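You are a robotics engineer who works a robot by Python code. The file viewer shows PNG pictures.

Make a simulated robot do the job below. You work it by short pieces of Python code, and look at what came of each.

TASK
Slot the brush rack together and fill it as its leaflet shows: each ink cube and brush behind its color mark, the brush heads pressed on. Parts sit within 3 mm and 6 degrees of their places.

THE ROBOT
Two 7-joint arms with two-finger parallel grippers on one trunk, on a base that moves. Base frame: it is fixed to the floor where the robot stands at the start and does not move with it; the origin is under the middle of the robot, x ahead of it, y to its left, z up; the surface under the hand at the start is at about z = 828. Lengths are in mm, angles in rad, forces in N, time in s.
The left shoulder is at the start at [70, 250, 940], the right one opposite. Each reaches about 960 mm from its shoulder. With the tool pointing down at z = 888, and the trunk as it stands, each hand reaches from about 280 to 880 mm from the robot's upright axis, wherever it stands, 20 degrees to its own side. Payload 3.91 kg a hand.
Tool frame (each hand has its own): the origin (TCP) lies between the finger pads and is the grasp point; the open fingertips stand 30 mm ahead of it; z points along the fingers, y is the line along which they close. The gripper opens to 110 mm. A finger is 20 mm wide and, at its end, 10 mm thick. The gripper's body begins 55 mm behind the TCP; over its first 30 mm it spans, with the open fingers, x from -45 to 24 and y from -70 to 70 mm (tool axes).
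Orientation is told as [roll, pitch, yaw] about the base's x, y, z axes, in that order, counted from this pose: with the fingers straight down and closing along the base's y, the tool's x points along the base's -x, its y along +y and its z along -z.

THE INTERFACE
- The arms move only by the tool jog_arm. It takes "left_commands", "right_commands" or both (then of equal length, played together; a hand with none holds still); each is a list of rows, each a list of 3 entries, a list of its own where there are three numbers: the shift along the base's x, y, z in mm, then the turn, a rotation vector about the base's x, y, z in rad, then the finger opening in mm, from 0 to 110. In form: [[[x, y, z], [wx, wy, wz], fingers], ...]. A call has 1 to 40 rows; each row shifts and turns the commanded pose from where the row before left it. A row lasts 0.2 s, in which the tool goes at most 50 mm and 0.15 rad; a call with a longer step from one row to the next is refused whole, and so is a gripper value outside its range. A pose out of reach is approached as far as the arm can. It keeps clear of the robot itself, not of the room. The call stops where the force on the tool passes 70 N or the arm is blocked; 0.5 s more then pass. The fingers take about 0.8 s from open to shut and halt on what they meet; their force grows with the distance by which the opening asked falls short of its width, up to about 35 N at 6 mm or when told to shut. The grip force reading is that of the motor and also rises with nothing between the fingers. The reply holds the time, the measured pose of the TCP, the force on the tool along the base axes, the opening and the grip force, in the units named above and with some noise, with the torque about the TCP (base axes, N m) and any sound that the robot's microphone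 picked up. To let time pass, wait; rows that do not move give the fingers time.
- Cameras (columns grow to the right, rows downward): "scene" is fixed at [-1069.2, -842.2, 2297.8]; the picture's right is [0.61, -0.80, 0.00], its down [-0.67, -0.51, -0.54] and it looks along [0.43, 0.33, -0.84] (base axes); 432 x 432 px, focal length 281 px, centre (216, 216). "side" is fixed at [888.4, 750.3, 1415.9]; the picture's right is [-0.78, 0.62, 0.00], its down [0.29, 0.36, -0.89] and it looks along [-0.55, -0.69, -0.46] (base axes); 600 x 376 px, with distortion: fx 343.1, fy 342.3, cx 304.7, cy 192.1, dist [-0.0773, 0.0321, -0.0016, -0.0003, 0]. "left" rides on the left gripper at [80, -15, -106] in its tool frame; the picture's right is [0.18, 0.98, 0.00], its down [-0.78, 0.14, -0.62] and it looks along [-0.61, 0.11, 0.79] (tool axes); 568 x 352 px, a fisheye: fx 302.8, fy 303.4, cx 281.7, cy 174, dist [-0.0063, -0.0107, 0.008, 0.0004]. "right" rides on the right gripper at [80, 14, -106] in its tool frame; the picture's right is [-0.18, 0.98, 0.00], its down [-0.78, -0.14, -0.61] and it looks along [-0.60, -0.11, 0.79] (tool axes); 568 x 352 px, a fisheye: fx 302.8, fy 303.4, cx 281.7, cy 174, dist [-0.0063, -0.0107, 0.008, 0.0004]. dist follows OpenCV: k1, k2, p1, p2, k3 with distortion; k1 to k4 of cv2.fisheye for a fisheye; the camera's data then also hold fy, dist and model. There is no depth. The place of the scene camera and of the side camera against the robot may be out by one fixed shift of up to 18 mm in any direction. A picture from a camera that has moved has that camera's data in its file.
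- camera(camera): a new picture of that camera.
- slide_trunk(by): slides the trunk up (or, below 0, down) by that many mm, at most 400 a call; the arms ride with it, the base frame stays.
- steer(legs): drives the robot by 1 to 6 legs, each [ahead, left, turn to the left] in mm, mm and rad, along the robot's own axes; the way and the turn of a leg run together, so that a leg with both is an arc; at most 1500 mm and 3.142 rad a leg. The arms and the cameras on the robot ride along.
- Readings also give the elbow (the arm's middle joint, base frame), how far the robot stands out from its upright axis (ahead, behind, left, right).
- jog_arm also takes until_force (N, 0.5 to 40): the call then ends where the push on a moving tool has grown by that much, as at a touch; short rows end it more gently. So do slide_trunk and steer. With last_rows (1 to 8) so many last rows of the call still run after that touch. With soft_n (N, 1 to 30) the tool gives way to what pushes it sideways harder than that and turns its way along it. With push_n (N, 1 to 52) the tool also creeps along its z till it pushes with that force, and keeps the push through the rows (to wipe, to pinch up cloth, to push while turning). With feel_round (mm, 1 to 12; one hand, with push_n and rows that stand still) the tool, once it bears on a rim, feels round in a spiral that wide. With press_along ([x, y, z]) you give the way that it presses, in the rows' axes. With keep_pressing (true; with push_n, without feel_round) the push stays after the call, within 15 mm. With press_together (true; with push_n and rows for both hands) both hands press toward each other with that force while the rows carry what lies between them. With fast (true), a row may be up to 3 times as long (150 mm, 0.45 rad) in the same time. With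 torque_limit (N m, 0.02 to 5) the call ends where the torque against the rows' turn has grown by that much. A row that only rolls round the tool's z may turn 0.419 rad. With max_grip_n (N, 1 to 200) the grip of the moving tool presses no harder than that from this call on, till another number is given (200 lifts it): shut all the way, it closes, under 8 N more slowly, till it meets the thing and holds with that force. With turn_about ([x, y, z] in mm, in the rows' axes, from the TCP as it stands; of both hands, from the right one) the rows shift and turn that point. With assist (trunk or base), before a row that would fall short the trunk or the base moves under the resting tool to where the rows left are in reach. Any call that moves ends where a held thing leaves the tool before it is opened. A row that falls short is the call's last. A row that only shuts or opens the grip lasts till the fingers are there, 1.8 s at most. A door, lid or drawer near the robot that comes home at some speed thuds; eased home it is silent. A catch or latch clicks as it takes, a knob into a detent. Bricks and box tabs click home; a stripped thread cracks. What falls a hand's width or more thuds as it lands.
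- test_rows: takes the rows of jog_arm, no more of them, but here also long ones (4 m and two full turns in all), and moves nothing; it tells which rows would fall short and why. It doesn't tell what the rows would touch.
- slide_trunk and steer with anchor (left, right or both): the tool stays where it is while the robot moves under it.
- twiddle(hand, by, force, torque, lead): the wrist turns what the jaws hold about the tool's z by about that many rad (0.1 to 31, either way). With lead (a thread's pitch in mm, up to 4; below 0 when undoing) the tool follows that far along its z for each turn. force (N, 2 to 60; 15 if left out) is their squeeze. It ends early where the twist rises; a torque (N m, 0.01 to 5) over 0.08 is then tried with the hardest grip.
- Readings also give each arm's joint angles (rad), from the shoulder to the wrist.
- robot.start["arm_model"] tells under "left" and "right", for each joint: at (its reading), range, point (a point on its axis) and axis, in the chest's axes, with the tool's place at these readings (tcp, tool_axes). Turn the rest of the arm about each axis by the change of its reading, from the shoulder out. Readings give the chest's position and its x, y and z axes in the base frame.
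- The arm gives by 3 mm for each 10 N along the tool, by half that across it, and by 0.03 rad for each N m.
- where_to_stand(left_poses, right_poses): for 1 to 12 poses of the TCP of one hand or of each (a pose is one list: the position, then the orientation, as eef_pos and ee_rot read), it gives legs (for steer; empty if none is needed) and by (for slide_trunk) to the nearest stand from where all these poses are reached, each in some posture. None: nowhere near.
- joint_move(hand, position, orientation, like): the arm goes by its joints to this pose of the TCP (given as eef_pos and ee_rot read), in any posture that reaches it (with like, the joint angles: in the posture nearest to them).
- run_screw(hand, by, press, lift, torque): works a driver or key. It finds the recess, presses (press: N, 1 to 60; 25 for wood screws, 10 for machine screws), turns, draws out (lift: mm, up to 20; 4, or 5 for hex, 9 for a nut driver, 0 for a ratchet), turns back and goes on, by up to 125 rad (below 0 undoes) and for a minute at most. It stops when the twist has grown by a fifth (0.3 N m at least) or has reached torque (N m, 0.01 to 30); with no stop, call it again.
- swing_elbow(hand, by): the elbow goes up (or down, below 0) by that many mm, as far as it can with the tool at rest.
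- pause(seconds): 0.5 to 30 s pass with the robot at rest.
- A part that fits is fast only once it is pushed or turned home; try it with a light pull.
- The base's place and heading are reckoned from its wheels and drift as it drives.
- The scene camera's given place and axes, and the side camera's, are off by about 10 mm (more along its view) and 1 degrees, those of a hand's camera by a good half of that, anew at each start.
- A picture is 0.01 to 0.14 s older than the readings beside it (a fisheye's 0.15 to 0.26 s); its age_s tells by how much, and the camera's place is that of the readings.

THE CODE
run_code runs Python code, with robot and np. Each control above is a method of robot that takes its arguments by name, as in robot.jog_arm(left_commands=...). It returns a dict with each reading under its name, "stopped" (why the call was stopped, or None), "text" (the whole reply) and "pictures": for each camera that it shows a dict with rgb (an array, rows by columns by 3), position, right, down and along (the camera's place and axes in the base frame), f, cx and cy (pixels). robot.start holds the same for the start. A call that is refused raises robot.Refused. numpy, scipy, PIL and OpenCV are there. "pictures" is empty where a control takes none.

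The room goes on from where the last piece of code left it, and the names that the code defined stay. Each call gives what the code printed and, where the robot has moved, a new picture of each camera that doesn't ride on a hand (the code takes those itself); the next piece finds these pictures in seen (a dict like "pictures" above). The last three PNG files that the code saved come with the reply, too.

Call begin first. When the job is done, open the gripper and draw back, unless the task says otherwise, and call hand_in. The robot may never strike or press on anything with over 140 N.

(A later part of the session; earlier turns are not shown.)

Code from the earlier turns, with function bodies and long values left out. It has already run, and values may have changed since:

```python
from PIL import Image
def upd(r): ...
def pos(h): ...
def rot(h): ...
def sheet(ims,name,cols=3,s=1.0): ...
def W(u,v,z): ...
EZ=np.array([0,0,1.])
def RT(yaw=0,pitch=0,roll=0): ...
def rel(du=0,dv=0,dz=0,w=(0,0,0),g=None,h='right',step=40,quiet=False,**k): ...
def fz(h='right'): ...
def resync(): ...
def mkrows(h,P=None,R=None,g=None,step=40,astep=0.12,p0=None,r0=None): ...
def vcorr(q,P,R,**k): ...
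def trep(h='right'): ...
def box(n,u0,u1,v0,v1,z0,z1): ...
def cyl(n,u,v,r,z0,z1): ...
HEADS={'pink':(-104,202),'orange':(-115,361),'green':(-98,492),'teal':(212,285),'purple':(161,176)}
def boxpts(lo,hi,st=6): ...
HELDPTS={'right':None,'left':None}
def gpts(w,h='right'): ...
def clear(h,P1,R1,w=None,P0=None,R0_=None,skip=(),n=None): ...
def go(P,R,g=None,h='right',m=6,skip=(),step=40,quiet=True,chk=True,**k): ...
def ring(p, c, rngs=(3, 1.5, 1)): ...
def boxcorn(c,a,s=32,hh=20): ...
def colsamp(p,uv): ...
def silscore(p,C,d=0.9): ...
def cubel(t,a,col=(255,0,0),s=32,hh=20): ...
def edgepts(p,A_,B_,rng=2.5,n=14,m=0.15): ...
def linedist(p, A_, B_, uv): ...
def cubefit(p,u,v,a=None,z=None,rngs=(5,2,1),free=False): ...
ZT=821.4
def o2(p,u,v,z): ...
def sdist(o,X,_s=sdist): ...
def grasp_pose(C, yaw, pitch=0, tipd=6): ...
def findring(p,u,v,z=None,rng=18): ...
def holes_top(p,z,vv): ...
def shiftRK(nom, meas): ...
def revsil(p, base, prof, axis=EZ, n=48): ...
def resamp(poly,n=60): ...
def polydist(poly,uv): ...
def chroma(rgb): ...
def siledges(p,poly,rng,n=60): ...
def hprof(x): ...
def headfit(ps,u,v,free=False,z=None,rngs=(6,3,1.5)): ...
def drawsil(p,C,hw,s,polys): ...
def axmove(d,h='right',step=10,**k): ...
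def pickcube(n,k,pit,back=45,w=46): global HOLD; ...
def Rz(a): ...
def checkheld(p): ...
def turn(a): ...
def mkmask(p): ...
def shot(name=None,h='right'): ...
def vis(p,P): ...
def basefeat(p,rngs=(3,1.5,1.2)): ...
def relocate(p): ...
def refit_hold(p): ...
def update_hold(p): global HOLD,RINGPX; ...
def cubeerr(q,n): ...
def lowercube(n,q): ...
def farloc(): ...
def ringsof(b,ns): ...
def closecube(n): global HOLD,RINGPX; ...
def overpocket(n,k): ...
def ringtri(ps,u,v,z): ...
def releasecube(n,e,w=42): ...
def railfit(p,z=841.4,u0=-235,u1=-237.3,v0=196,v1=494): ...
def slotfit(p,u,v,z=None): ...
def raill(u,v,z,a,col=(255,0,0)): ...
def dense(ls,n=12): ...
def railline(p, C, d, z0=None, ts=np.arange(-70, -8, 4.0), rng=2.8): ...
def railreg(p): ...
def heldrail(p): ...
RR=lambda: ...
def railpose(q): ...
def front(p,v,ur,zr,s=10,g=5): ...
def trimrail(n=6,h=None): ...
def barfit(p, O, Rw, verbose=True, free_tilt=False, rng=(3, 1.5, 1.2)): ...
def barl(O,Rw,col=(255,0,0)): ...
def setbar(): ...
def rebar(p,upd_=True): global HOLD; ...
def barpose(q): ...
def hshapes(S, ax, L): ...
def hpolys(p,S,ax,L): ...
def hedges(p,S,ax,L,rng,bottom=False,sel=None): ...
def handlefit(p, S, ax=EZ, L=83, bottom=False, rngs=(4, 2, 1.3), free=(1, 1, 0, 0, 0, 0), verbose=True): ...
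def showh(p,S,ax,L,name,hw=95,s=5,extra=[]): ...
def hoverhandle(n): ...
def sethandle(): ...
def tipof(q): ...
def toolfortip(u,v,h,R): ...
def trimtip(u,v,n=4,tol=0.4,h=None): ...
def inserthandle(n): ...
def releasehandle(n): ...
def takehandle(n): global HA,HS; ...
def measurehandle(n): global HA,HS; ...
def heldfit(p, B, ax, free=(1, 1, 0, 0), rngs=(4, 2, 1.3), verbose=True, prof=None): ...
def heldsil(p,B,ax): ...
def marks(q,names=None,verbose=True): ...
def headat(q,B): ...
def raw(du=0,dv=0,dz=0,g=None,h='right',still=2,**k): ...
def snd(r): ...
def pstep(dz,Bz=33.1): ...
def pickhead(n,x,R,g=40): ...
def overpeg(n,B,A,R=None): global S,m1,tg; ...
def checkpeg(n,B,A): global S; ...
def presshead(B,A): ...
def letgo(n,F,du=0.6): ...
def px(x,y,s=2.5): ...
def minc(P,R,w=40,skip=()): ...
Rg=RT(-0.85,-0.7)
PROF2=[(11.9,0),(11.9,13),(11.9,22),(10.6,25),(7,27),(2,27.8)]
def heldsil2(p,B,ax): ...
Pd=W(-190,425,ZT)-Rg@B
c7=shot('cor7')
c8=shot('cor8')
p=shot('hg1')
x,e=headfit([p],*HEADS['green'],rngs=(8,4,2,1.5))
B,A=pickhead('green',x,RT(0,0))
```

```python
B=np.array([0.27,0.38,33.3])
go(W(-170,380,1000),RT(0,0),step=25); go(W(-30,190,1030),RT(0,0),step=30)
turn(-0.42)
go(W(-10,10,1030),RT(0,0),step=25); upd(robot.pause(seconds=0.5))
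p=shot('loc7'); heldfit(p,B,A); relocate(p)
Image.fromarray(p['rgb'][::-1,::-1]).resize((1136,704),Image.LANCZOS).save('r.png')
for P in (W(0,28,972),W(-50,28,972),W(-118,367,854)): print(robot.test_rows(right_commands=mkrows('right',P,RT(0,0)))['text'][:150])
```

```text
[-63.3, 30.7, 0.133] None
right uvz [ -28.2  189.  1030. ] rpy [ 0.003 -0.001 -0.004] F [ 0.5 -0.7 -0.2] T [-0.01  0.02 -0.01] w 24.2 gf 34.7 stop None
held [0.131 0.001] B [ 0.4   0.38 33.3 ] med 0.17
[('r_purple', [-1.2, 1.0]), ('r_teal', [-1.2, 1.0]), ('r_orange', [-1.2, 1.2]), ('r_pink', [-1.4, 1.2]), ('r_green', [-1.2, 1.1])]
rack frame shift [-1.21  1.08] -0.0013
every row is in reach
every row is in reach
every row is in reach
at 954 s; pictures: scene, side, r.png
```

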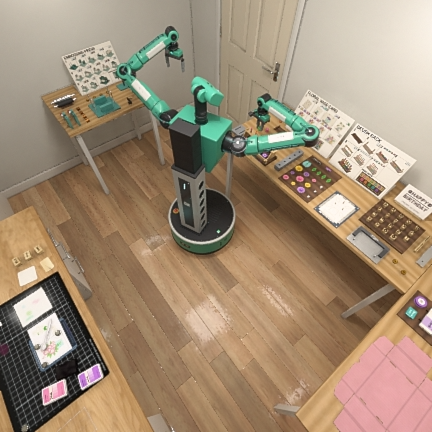

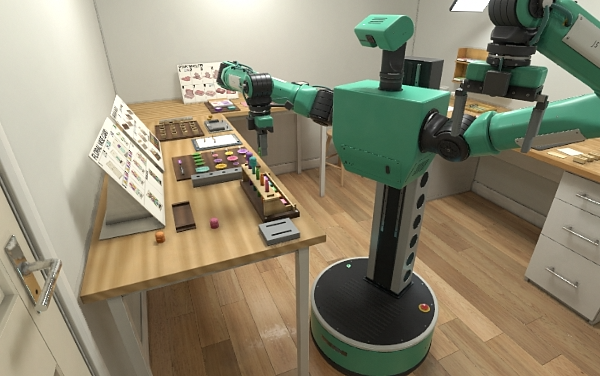

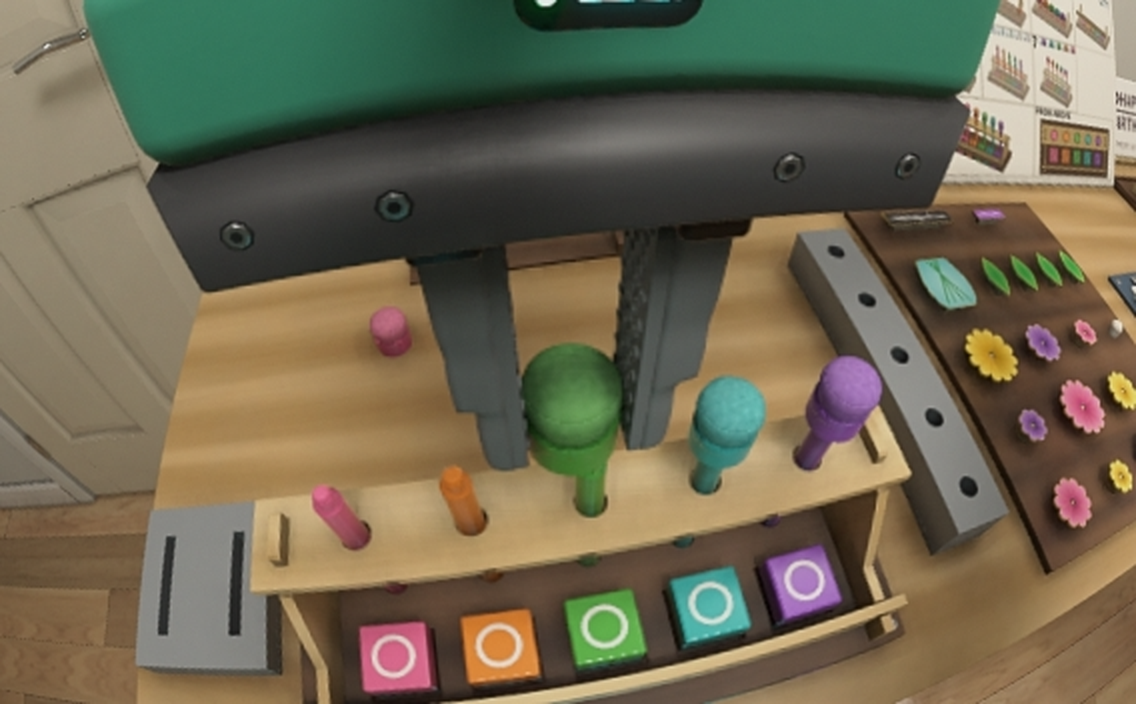

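```python
B,d=overpeg('green',B,A)
```

```text
held [-0.004  0.031] B [ 0.27  0.41 33.3 ] med 0.11
{'pink': [-100.13, 27.67], 'orange': [-50.22, 28.22], 'green': [-0.46, 27.78], 'teal': [50.15, 28.48], 'purple': [100.29, 27.9]}
held [0.168 0.097] B [ 0.43  0.51 33.3 ] med 0.14
{'pink': [-99.8, 26.79], 'orange': [-49.75, 27.41], 'teal': [51.18, 27.55], 'purple': [101.4, 26.67]}
{'pink': [0.33, -0.88], 'orange': [0.46, -0.81], 'teal': [1.03, -0.93], 'purple': [1.11, -1.23]}
off [ 0.46 -0.81] head-peg [ 0.51 -1.37] 6.8
at 960 s; pictures: scene, side, b.png
```

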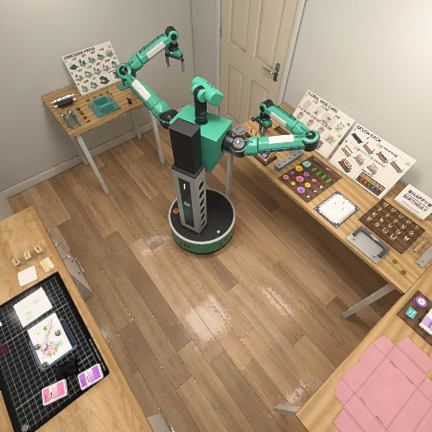

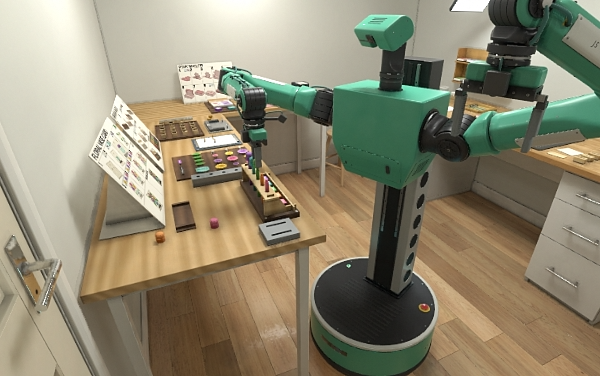

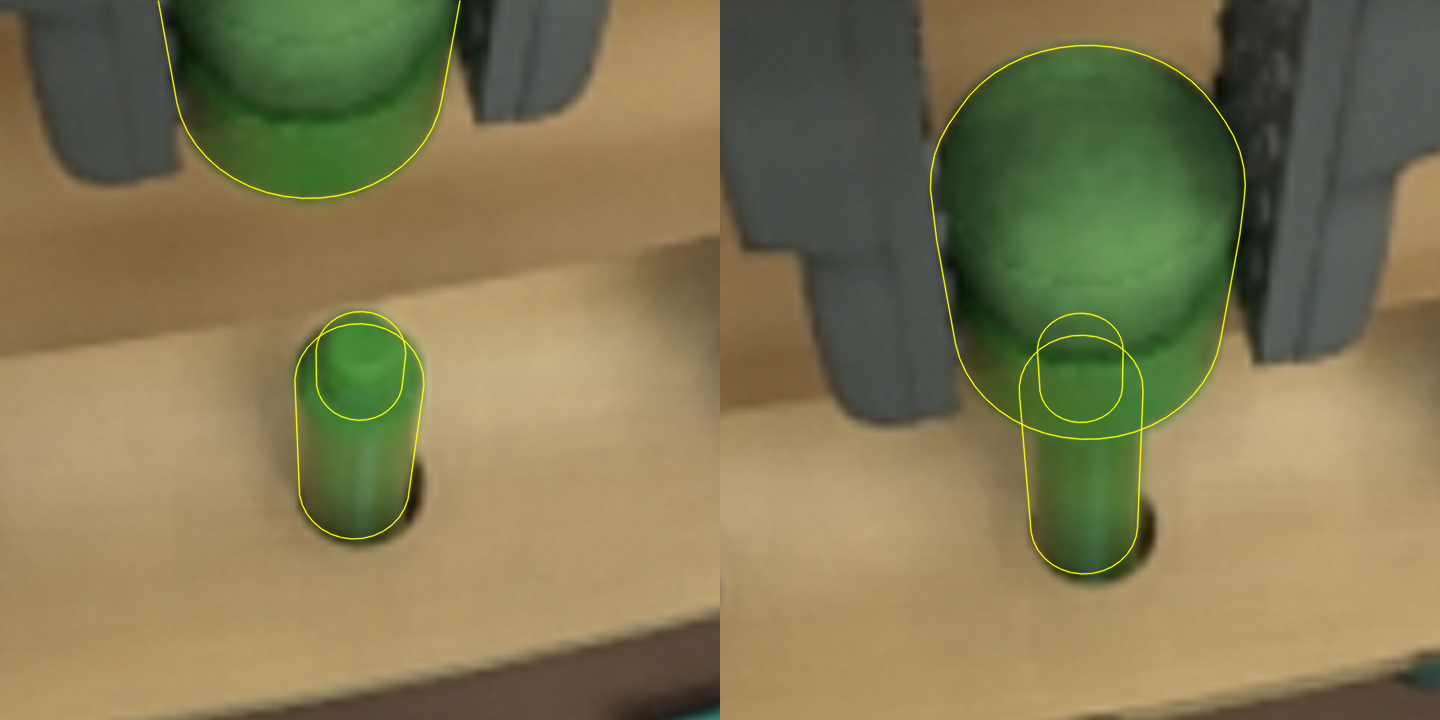

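```python
raw(du=-0.2,dv=1.0,dz=-1); upd(robot.pause(seconds=0.5))
d,i2=checkpeg('green',B,A)
if np.linalg.norm(d)<1.0: heard,F=presshead(B,A)
```

```text
held [0.137 0.074] B [ 0.4   0.48 33.3 ] med 0.11
{'pink': [-99.62, 27.36], 'orange': [-49.93, 27.77], 'teal': [50.15, 27.97], 'purple': [100.22, 27.38]}
{'pink': [0.51, -0.31], 'orange': [0.29, -0.45], 'teal': [0.0, -0.51], 'purple': [-0.07, -0.52]}
off [ 0.29 -0.45] head-peg [0.24 1.05] 5.0
at 961 s; pictures: scene, side
```

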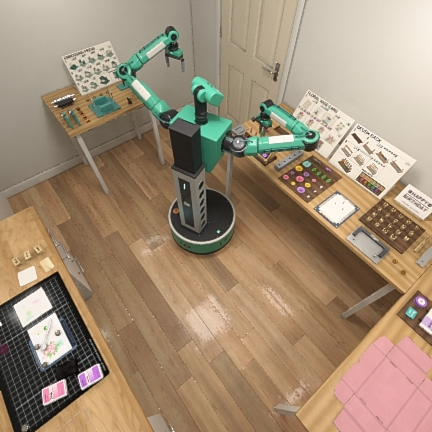

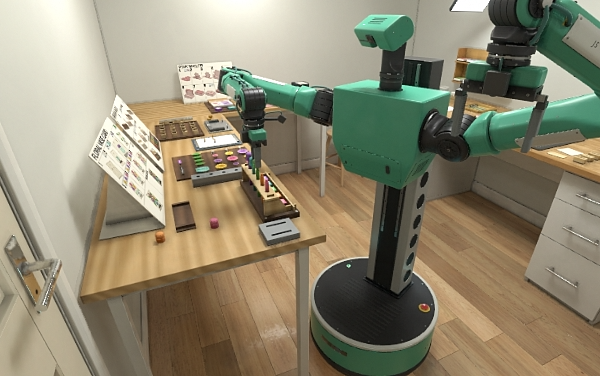

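```python
raw(dv=-0.4); upd(robot.pause(seconds=0.5))
d,i2=checkpeg('green',B,A)
if np.linalg.norm(d)<1.1: heard,F=presshead(B,A)
```

```text
held [0.14  0.082] B [ 0.41  0.49 33.3 ] med 0.18
{'pink': [-99.65, 27.41], 'orange': [-49.94, 27.82], 'teal': [50.18, 27.99], 'purple': [100.34, 27.46]}
{'pink': [0.48, -0.26], 'orange': [0.28, -0.4], 'teal': [0.03, -0.49], 'purple': [0.05, -0.44]}
off [ 0.28 -0.4 ] head-peg [0.25 1.  ] 5.0
right uvz [  0.1  28.7 981.2] rpy [ 0.004 -0.001 -0.004] F [-0.2 -0.1 -0.2] T [-0.01 -0.01  0.02] w 24.2 gf 34.4 stop stopped in row 6 (right hand): the force on the tool changed by as much as was asked; the 
[] [-0.  -0.1 -0.2] gap 8.67
F [-0.1  0.3  3. ] gap 8.47 uv [ 0.8 29. ] [] [] None
F [ 0.2 -0.1  4.4] gap 6.57 uv [ 0.3 28.1] [] [] None
F [-0.1 -0.1  4.9] gap 6.67 uv [ 0.2 27.9] [] [] None
F [ 0.3 -0.5  7.2] gap 6.27 uv [ 1.  28.4] [] [] None
F [-0.3  0.4  7.7] gap 5.77 uv [ 0.8 28.7] [] [] None
F [0.4 0.5 6.1] gap 3.57 uv [ 0.8 27.5] [] [] None
F [-0.3 -0.3  5.8] gap 3.57 uv [ 0.8 27.5] [] [] None
F [0.2 0.3 5.9] gap 2.47 uv [ 0.4 29.3] ['heard: snap'] [] None
F [ 0.2 -0.3  8.7] gap 2.27 uv [ 0.3 29.7] [] [] None
F [0.  0.  9.1] gap 1.87 uv [-0.5 30. ] [] [] None
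F [ 0.8 -0.4 11.9] gap 1.87 uv [-0.7 30.3] [] [] None
F [ 0.3 -0.  14.5] gap 1.77 uv [-0.2 30. ] [] [] None
F [ 0.5 -0.1 16.7] gap 1.67 uv [-0.3 29.9] [] [] None
held [0.029 0.188] B [ 0.27  0.44 33.49] med 0.13
at 982 s; pictures: scene, side, b.png
```

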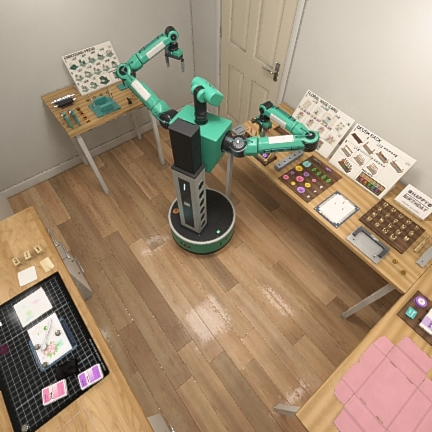

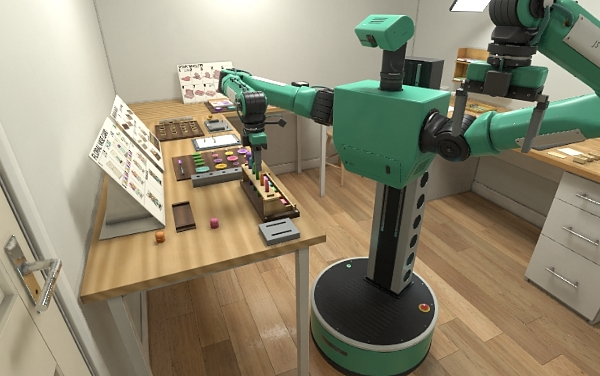

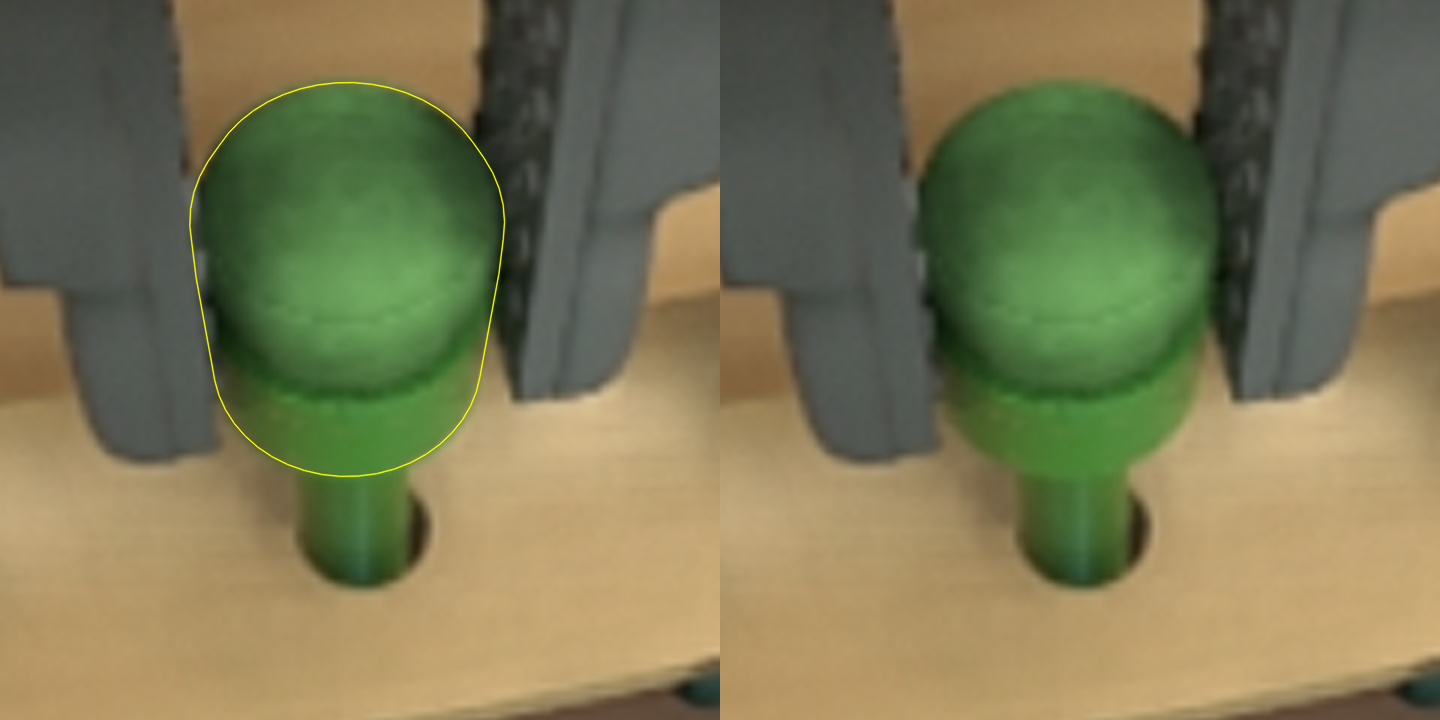

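```python
letgo('green',F,du=0.8)
go(W(-10,60,1030),RT(0,0),g=44); go(W(-118,330,1000),RT(0,0))
print(clear('right',W(-118.3,367,ZT+33),RT(0,0),44,P0=W(-118.3,367,930),skip=('head_orange',)))
for yaw,pit in((0,0),(0,-0.1),(0,-0.2),(-0.3,0),(-0.5,0)):
    R=RT(yaw,pit); c=minc(W(-118.3,367.2,ZT+11)-R[:,2]*22,R); print(yaw,pit,{k:round(v) for k,v in c.items() if 'leaf' in k})
```

```text
[ 0.3  0.  -0.6]
right uvz [  1.9  28.8 975.7] rpy [ 0.004 -0.002 -0.004] F [0.  0.6 0.2] T [-0.02  0.    0.02] w 36.0 gf 0.0 stop None
right uvz [   1.7   27.6 1022.5] rpy [ 0.003 -0.002 -0.004] F [-0.1  0.4  0.1] T [-0.   -0.02  0.01] w 36.0 gf 0.1 stop None
[('body:leaf', 0.3), ('finger:table', 3.0), ('finger:leaf', 33.3), ('cam:leaf', 89.9)]
0 0 {'finger:leaf': 35, 'body:leaf': 0, 'cam:leaf': 90}
0 -0.1 {'finger:leaf': 35, 'body:leaf': 2, 'cam:leaf': 96}
0 -0.2 {'finger:leaf': 35, 'body:leaf': 7, 'cam:leaf': 101}
-0.3 0 {'finger:leaf': 34, 'body:leaf': 7, 'cam:leaf': 96}
-0.5 0 {'finger:leaf': 35, 'body:leaf': 17, 'cam:leaf': 100}
at 991 s; pictures: scene, side, b.png
```

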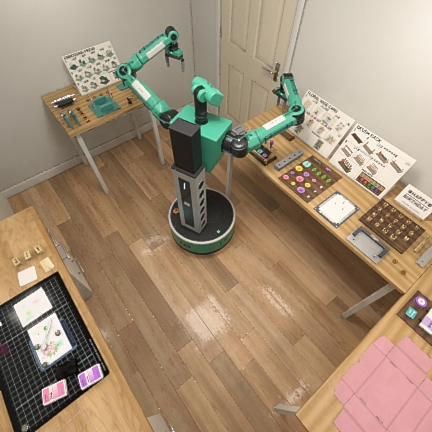

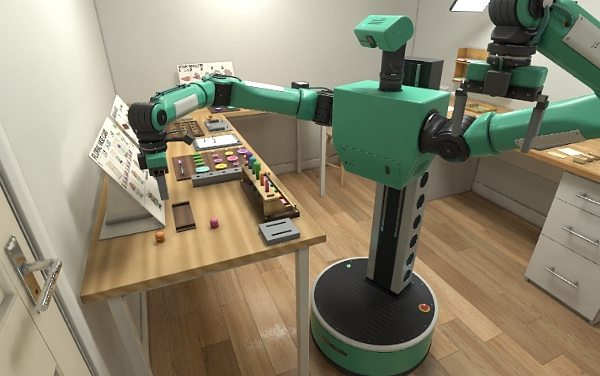

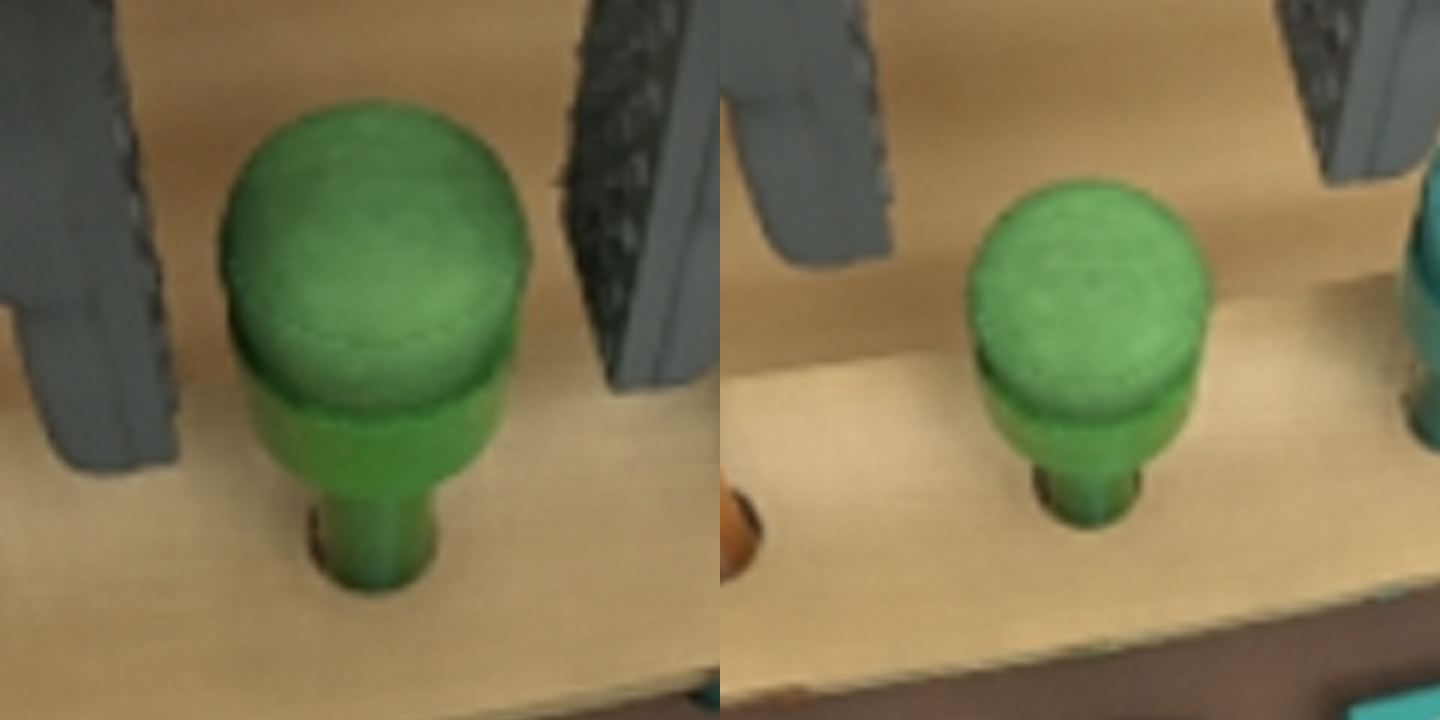

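```python
Ro=RT(-0.75,0); print({k:round(v) for k,v in minc(W(-118.3,367.2,ZT+33),Ro).items() if 'leaf' in k})
print(robot.test_rows(right_commands=mkrows('right',W(-118.3,367.2,ZT+33),Ro))['text'][:150])
go(W(-122,335,990),Ro); go(W(-118,367,920),Ro,m=12); upd(robot.pause(seconds=0.5))
p=shot('ho1'); x,e=headfit([p],*HEADS['orange'],rngs=(8,4,2,1.5)); print(x,e)
sheet([drawsil(p,W(x[0],x[1],ZT+13),45,8,[revsil(p,W(x[0],x[1],ZT),hprof(x[2:]))]),drawsil(p,W(x[0],x[1],ZT+13),120,3,[])],'a.png',2)
print(clear('right',W(x[0],x[1],ZT+33),Ro,44,skip=('head_orange',)))
```

```text
{'finger:leaf': 40, 'body:leaf': 26, 'cam:leaf': 104}
every row is in reach
[-114.    366.58   12.02   12.78   26.01    3.99] 0.19
[('finger:table', 3.0), ('finger:rest', 12.9), ('body:leaf', 23.7), ('finger:leaf', 35.5)]
at 995 s; pictures: scene, side, a.png
```

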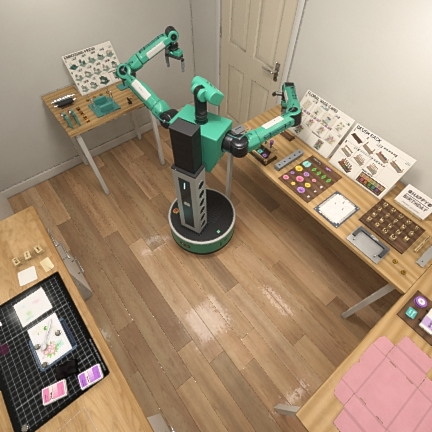

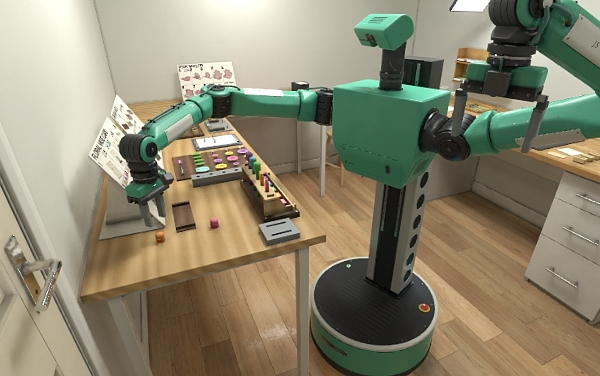

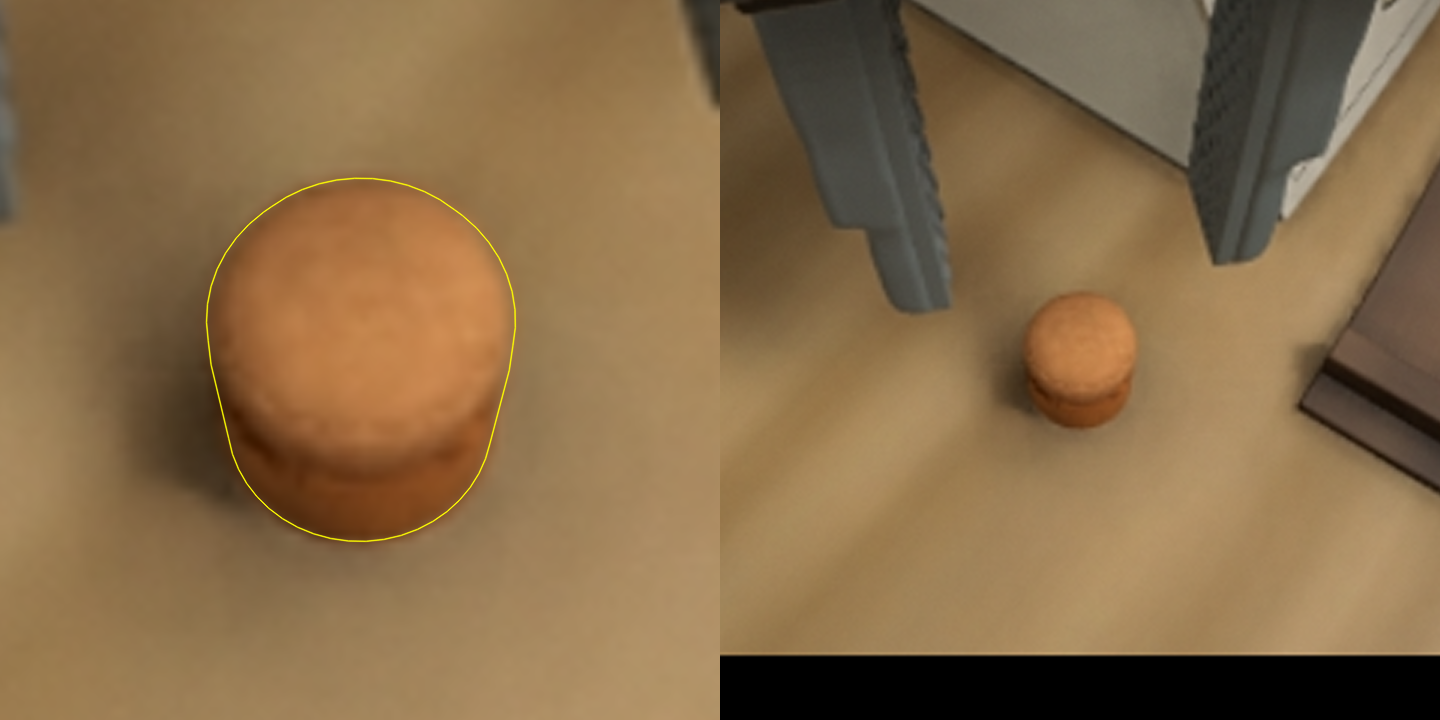

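```python
B,A=pickhead('orange',x,Ro)
```

```text
[-115.87  366.25   12.39   12.51   26.01    3.99] 0.18 [-114.67975198  365.61030563  888.7       ]
right uvz [-115.1  367.4  854.6] rpy [-0.004 -0.002 -0.751] F [-0.5  0.5 -0.6] T [-0.01 -0.    0.01] w 39.7 gf 0.2 stop None
right uvz [-114.8  367.1  854.9] rpy [-0.    -0.003 -0.75 ] F [-0.1 -0.2  1.2] T [0.05 0.03 0.03] w 24.0 gf 35.1 stop None
[ 0.3 -0.  -0.2]
[ 1.43887468  0.27805292 33.49583411]
held [0.08  0.126] B [ 1.52  0.4  33.5 ] med 0.26
held [ 0.934  0.262 -1.367] B [ 2.37  0.54 32.13] med 0.1
right uvz [-115.2  368.5  899.1] rpy [-0.    -0.003 -0.75 ] F [ 0.5 -0.9 -0.4] T [-0.04 -0.01 -0.08] w 24.0 gf 35.0 stop None
held [ 0.078 -0.039] B [ 1.6   0.37 33.5 ] med 0.25
at 1003 s; pictures: scene, side, b.png
```

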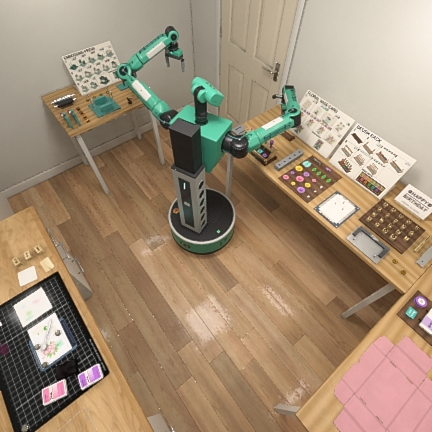

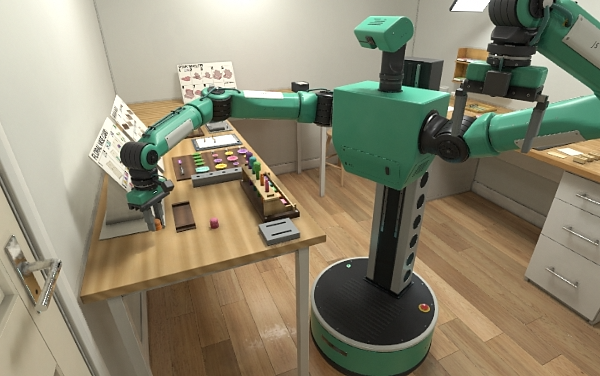

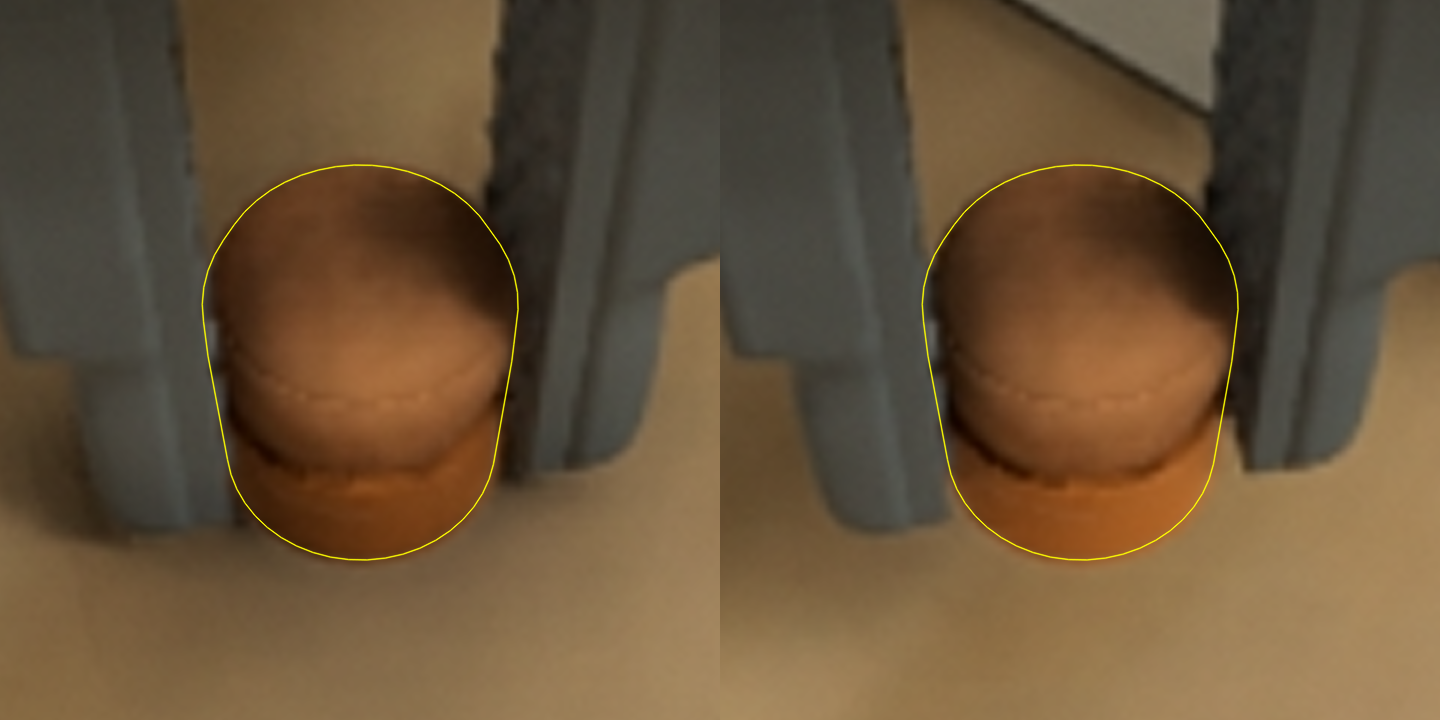

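```python
B=np.array([1.75,0.42,33.2])
go(W(-118,320,1000),Ro,step=25); go(W(-80,200,1015),RT(0,0),step=25)
B,d=overpeg('orange',B,A)
```

```text
held [-0.017 -0.057] B [ 1.73  0.36 33.2 ] med 0.24
{'pink': [-100.29, 27.24], 'orange': [-50.95, 27.87], 'green': [0.86, 28.3], 'teal': [49.3, 27.91]}
held [-0.145  0.007] B [ 1.59  0.37 33.2 ] med 0.27
{'pink': [-99.26, 26.87], 'green': [1.7, 27.26], 'teal': [51.92, 28.0]}
{'pink': [1.04, -0.37], 'green': [0.84, -1.04], 'teal': [2.62, 0.09]}
off [ 1.04 -0.37] head-peg [-0.48 -1.37] 4.9
at 1012 s; pictures: scene, side, b.png
```

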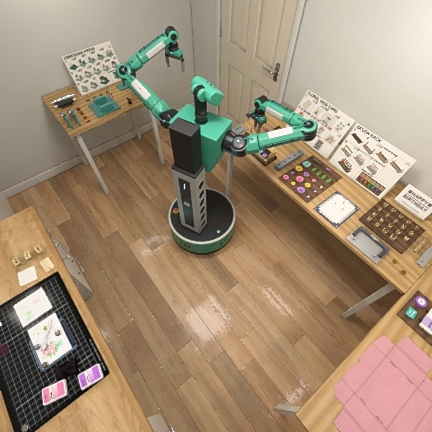

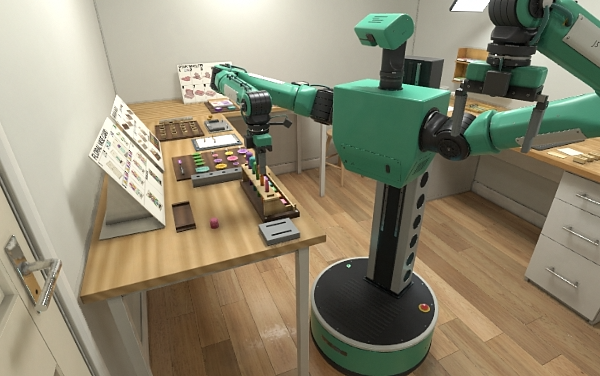

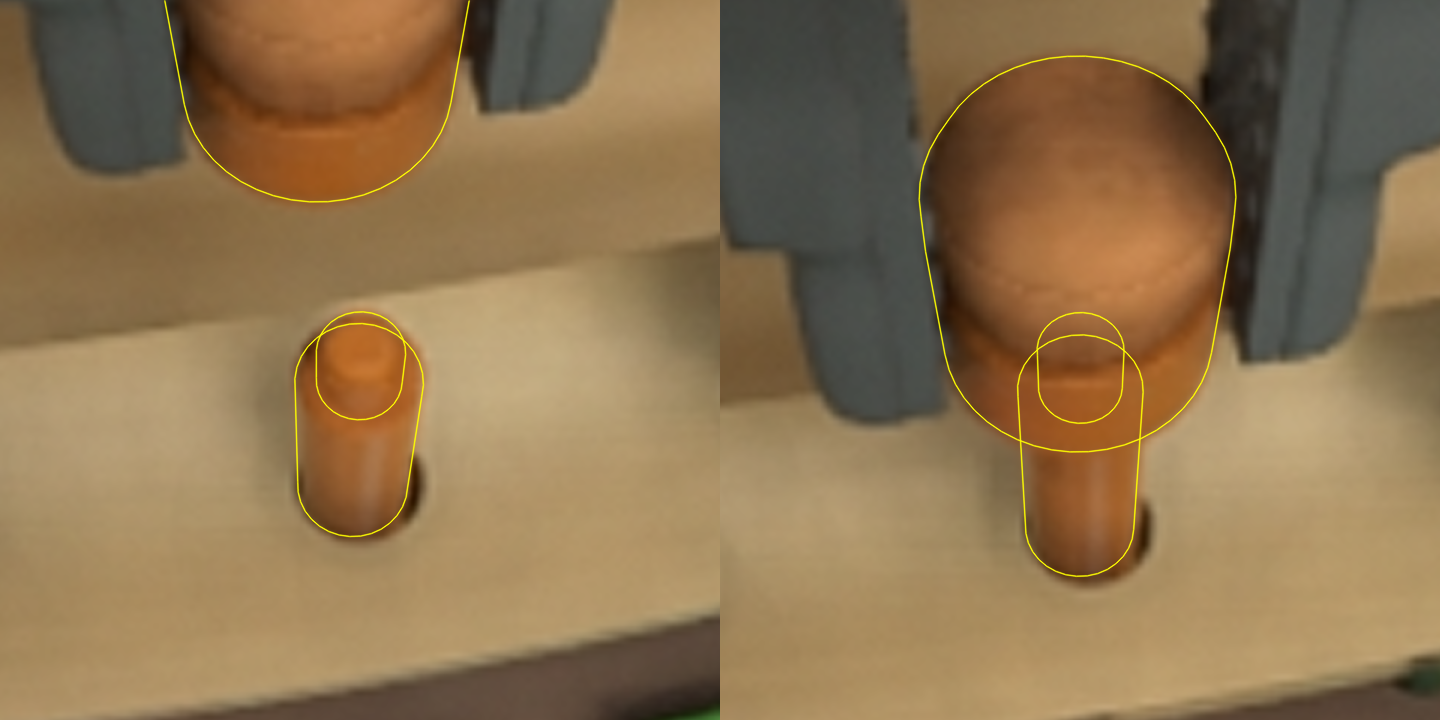

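```python
raw(du=0.5,dv=0.6); upd(robot.pause(seconds=0.5))
d,i2=checkpeg('orange',B,A)
if np.linalg.norm(d)<1.1: heard,F=presshead(B,A)
```

```text
held [-0.089  0.015] B [ 1.64  0.38 33.2 ] med 0.23
{'pink': [-100.13, 27.2], 'green': [0.9, 27.66], 'teal': [50.71, 28.11]}
{'pink': [0.16, -0.04], 'green': [0.04, -0.64], 'teal': [1.41, 0.2]}
off [ 0.16 -0.04] head-peg [ 0.15 -0.42] 4.2
right uvz [-50.1  29.7 979.5] rpy [-0.003  0.     0.006] F [ 0.3  0.5 -0.4] T [ 0.02 -0.   -0.06] w 24.0 gf 35.1 stop stopped in row 6 (right hand): the force on the tool changed by as much as was asked; the 
[] [-0.2  0.1 -0.2] gap 7.07
F [-0.5 -0.2  0.5] gap 6.47 uv [-50.1  29.9] [] [] None
F [ 0.4 -0.1  4.2] gap 6.17 uv [-50.5  29.5] [] [] None
F [-0.3  0.1  4. ] gap 6.17 uv [-50.5  29.5] [] [] None
F [-0.   0.   5.4] gap 5.67 uv [-50.7  29.7] [] [] None
F [ 0.1 -0.   6.9] gap 5.27 uv [-50.1  30.4] [] [] None
F [ 0.1 -0.3  5.9] gap 3.17 uv [-50.5  29.2] [] [] None
F [-0.2  0.   5.7] gap 2.27 uv [-50.4  28.5] ['heard: snap'] [] None
F [-0.3  0.1  5.9] gap 0.37 uv [-50.1  28. ] [] [] None
F [-0.2  0.   7.2] gap 0.27 uv [-50.3  27.9] [] [] None
F [-0.2  0.1  9.2] gap 0.17 uv [-50.5  27.9] [] [] None
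F [ 0.4 -0.1 12. ] gap 0.07 uv [-50.5  29.9] [] [] None
F [-0.  -0.1 14.8] gap 0.07 uv [-50.3  30. ] [] [] None
F [-0.2  0.2 17. ] gap 0.67 uv [-51.3  29.5] [] [] None
held [ 0.009 -0.259] B [ 1.73  0.37 32.94] med 0.22
at 1033 s; pictures: scene, side, b.png
```

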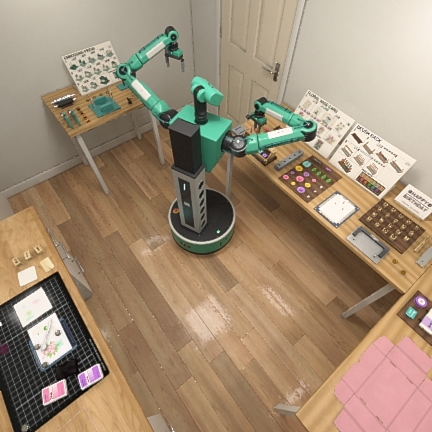

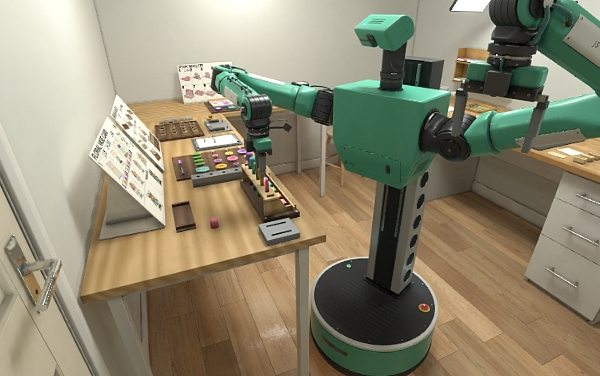

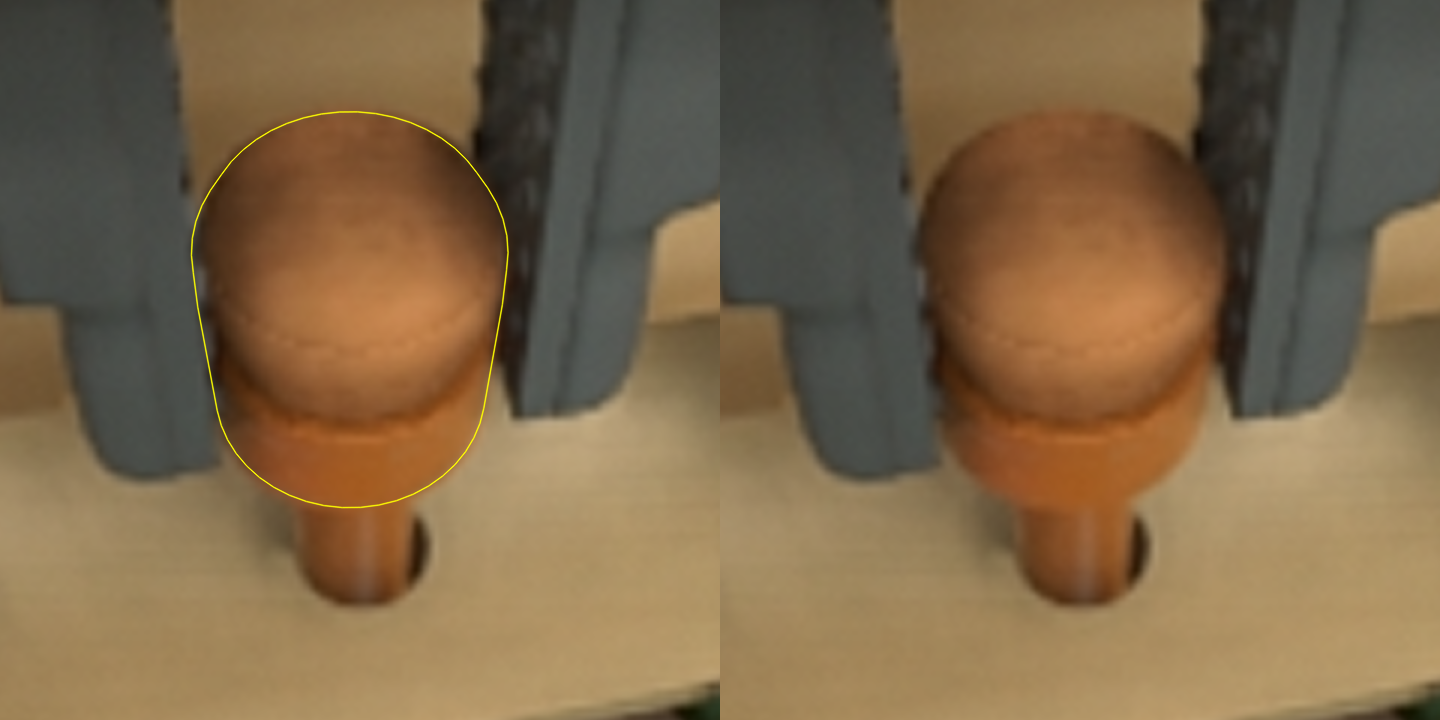

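```python
letgo('orange',F,du=0.7)
go(W(-60,70,1030),RT(0,0),g=44); go(W(-102,207,1010),RT(0,0)); go(W(-102,207,920),RT(0,0)); upd(robot.pause(seconds=0.5))
p=shot('hk1'); x,e=headfit([p],*HEADS['pink'],rngs=(8,4,2,1.5)); print(x,e)
sheet([drawsil(p,W(x[0],x[1],ZT+13),45,8,[revsil(p,W(x[0],x[1],ZT),hprof(x[2:]))]),drawsil(p,W(x[0],x[1],ZT+13),120,3,[])],'a.png',2)
print(clear('right',W(x[0],x[1],ZT+33),RT(0,0),44,skip=('head_pink',)))
```

```text
[ 0.4 -0.1  0. ]
right uvz [-48.7  29.5 973.4] rpy [0.    0.003 0.006] F [ 0.4 -0.2 -0.2] T [-0.01 -0.01  0.  ] w 36.0 gf 0.1 stop None
right uvz [ -48.7   28.6 1021.8] rpy [0.    0.003 0.006] F [-0.9  0.1 -0.3] T [ 0.03 -0.02  0.01] w 36.0 gf 0.0 stop None
[-102.02  204.38   12.25   12.53   26.01    4.  ] 0.1
[('finger:table', 3.0), ('finger:leaf', 120.3), ('body:leaf', 129.9), ('cam:leaf', 211.4)]
at 1043 s; pictures: scene, side, b.png, a.png
```

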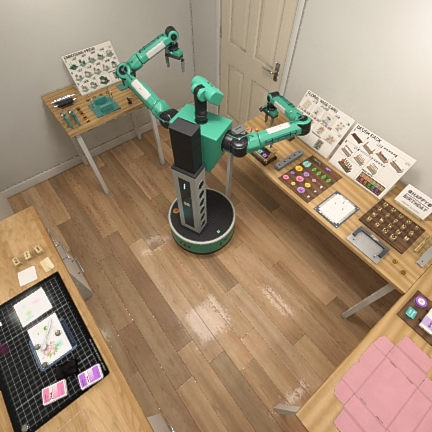

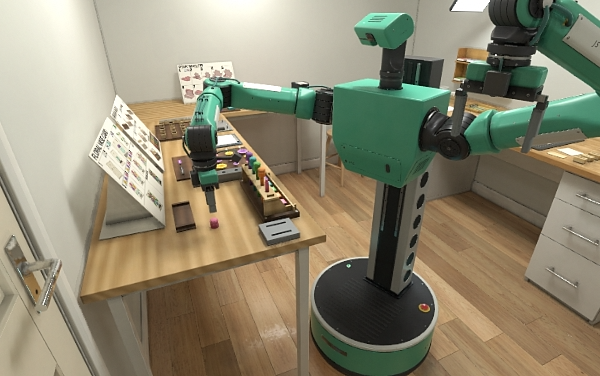

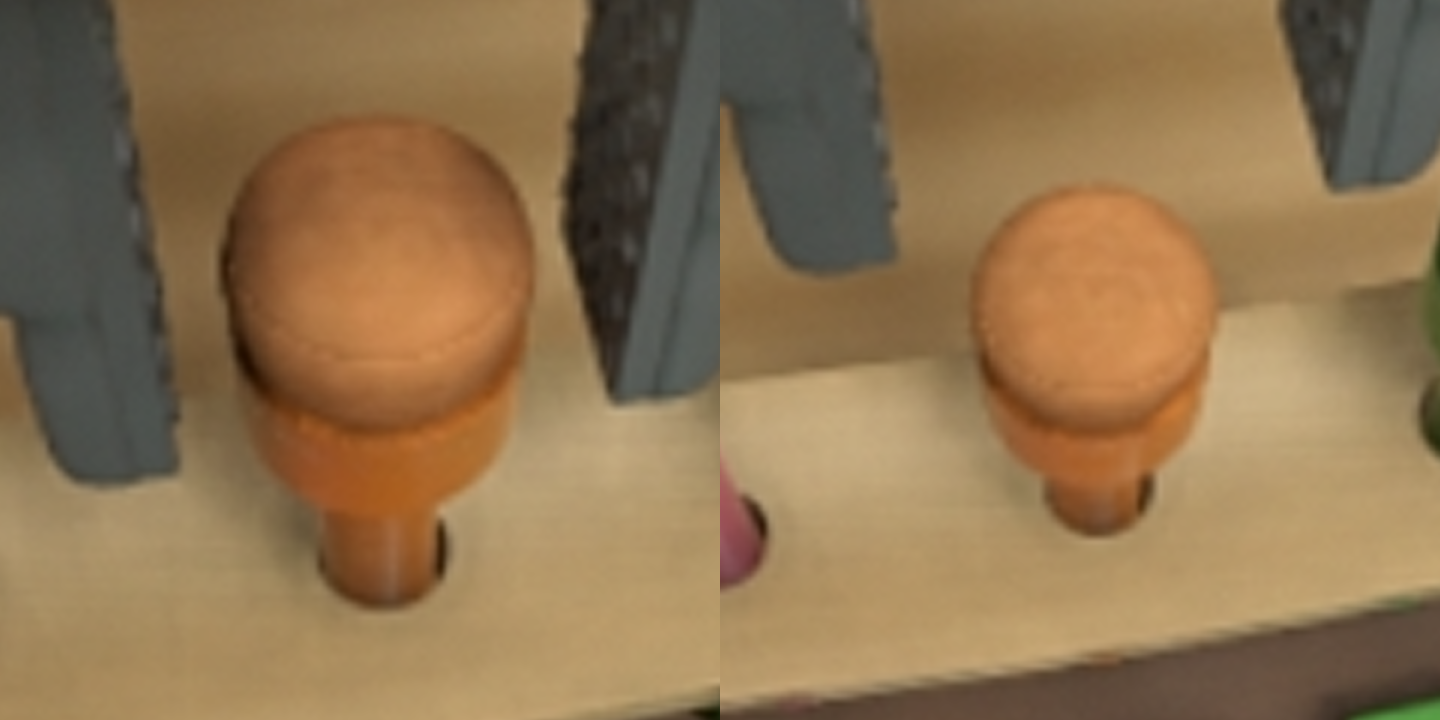

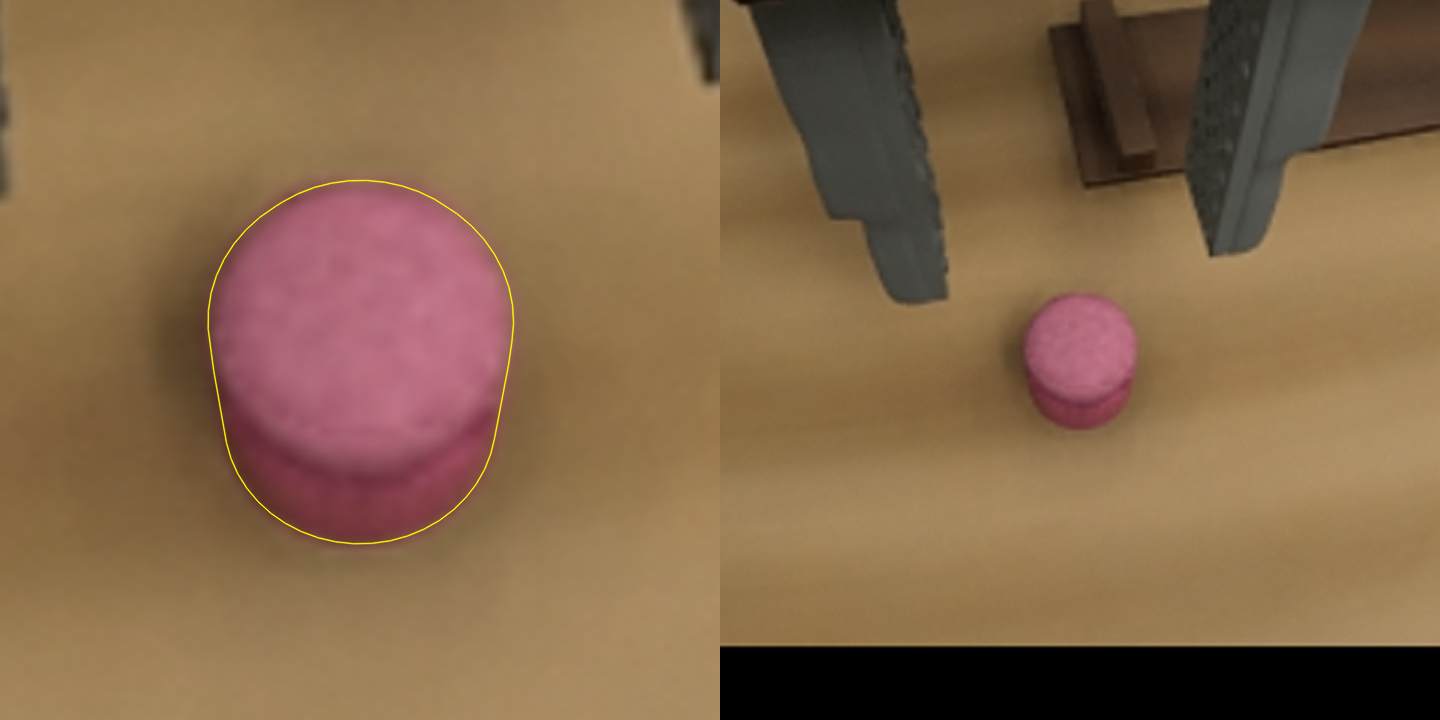

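```python
B,A=pickhead('pink',x,RT(0,0))
```

```text
[-101.38  204.27   12.4    12.53   26.01    3.99] 0.1 [-102.71239018  204.05584964  888.        ]
right uvz [-99.2 204.7 853.7] rpy [ 0.002  0.001 -0.002] F [-0.5 -0.5  0.2] T [ 0.    0.   -0.01] w 40.1 gf 0.0 stop None
right uvz [-99.1 204.8 853.9] rpy [ 0.002  0.001 -0.002] F [-0.7  0.3  0.4] T [-0.01  0.02  0.  ] w 23.6 gf 35.5 stop None
[-0.1 -0.1 -0.4]
[ 0.5010017   2.12967517 32.50484161]
held [ 1.506 -1.783] B [ 2.01  0.35 32.5 ] med 0.11
held [ 1.896 -1.731 -0.623] B [ 2.4   0.4  31.88] med 0.1
right uvz [-100.2  205.1  899.1] rpy [0.001 0.005 0.   ] F [ 0.2 -0.5 -0.5] T [ 0.01 -0.02  0.  ] w 23.6 gf 35.2 stop None
held [-0.032 -0.11 ] B [ 1.97  0.24 32.5 ] med 0.21
at 1050 s; pictures: scene, side, b.png
```

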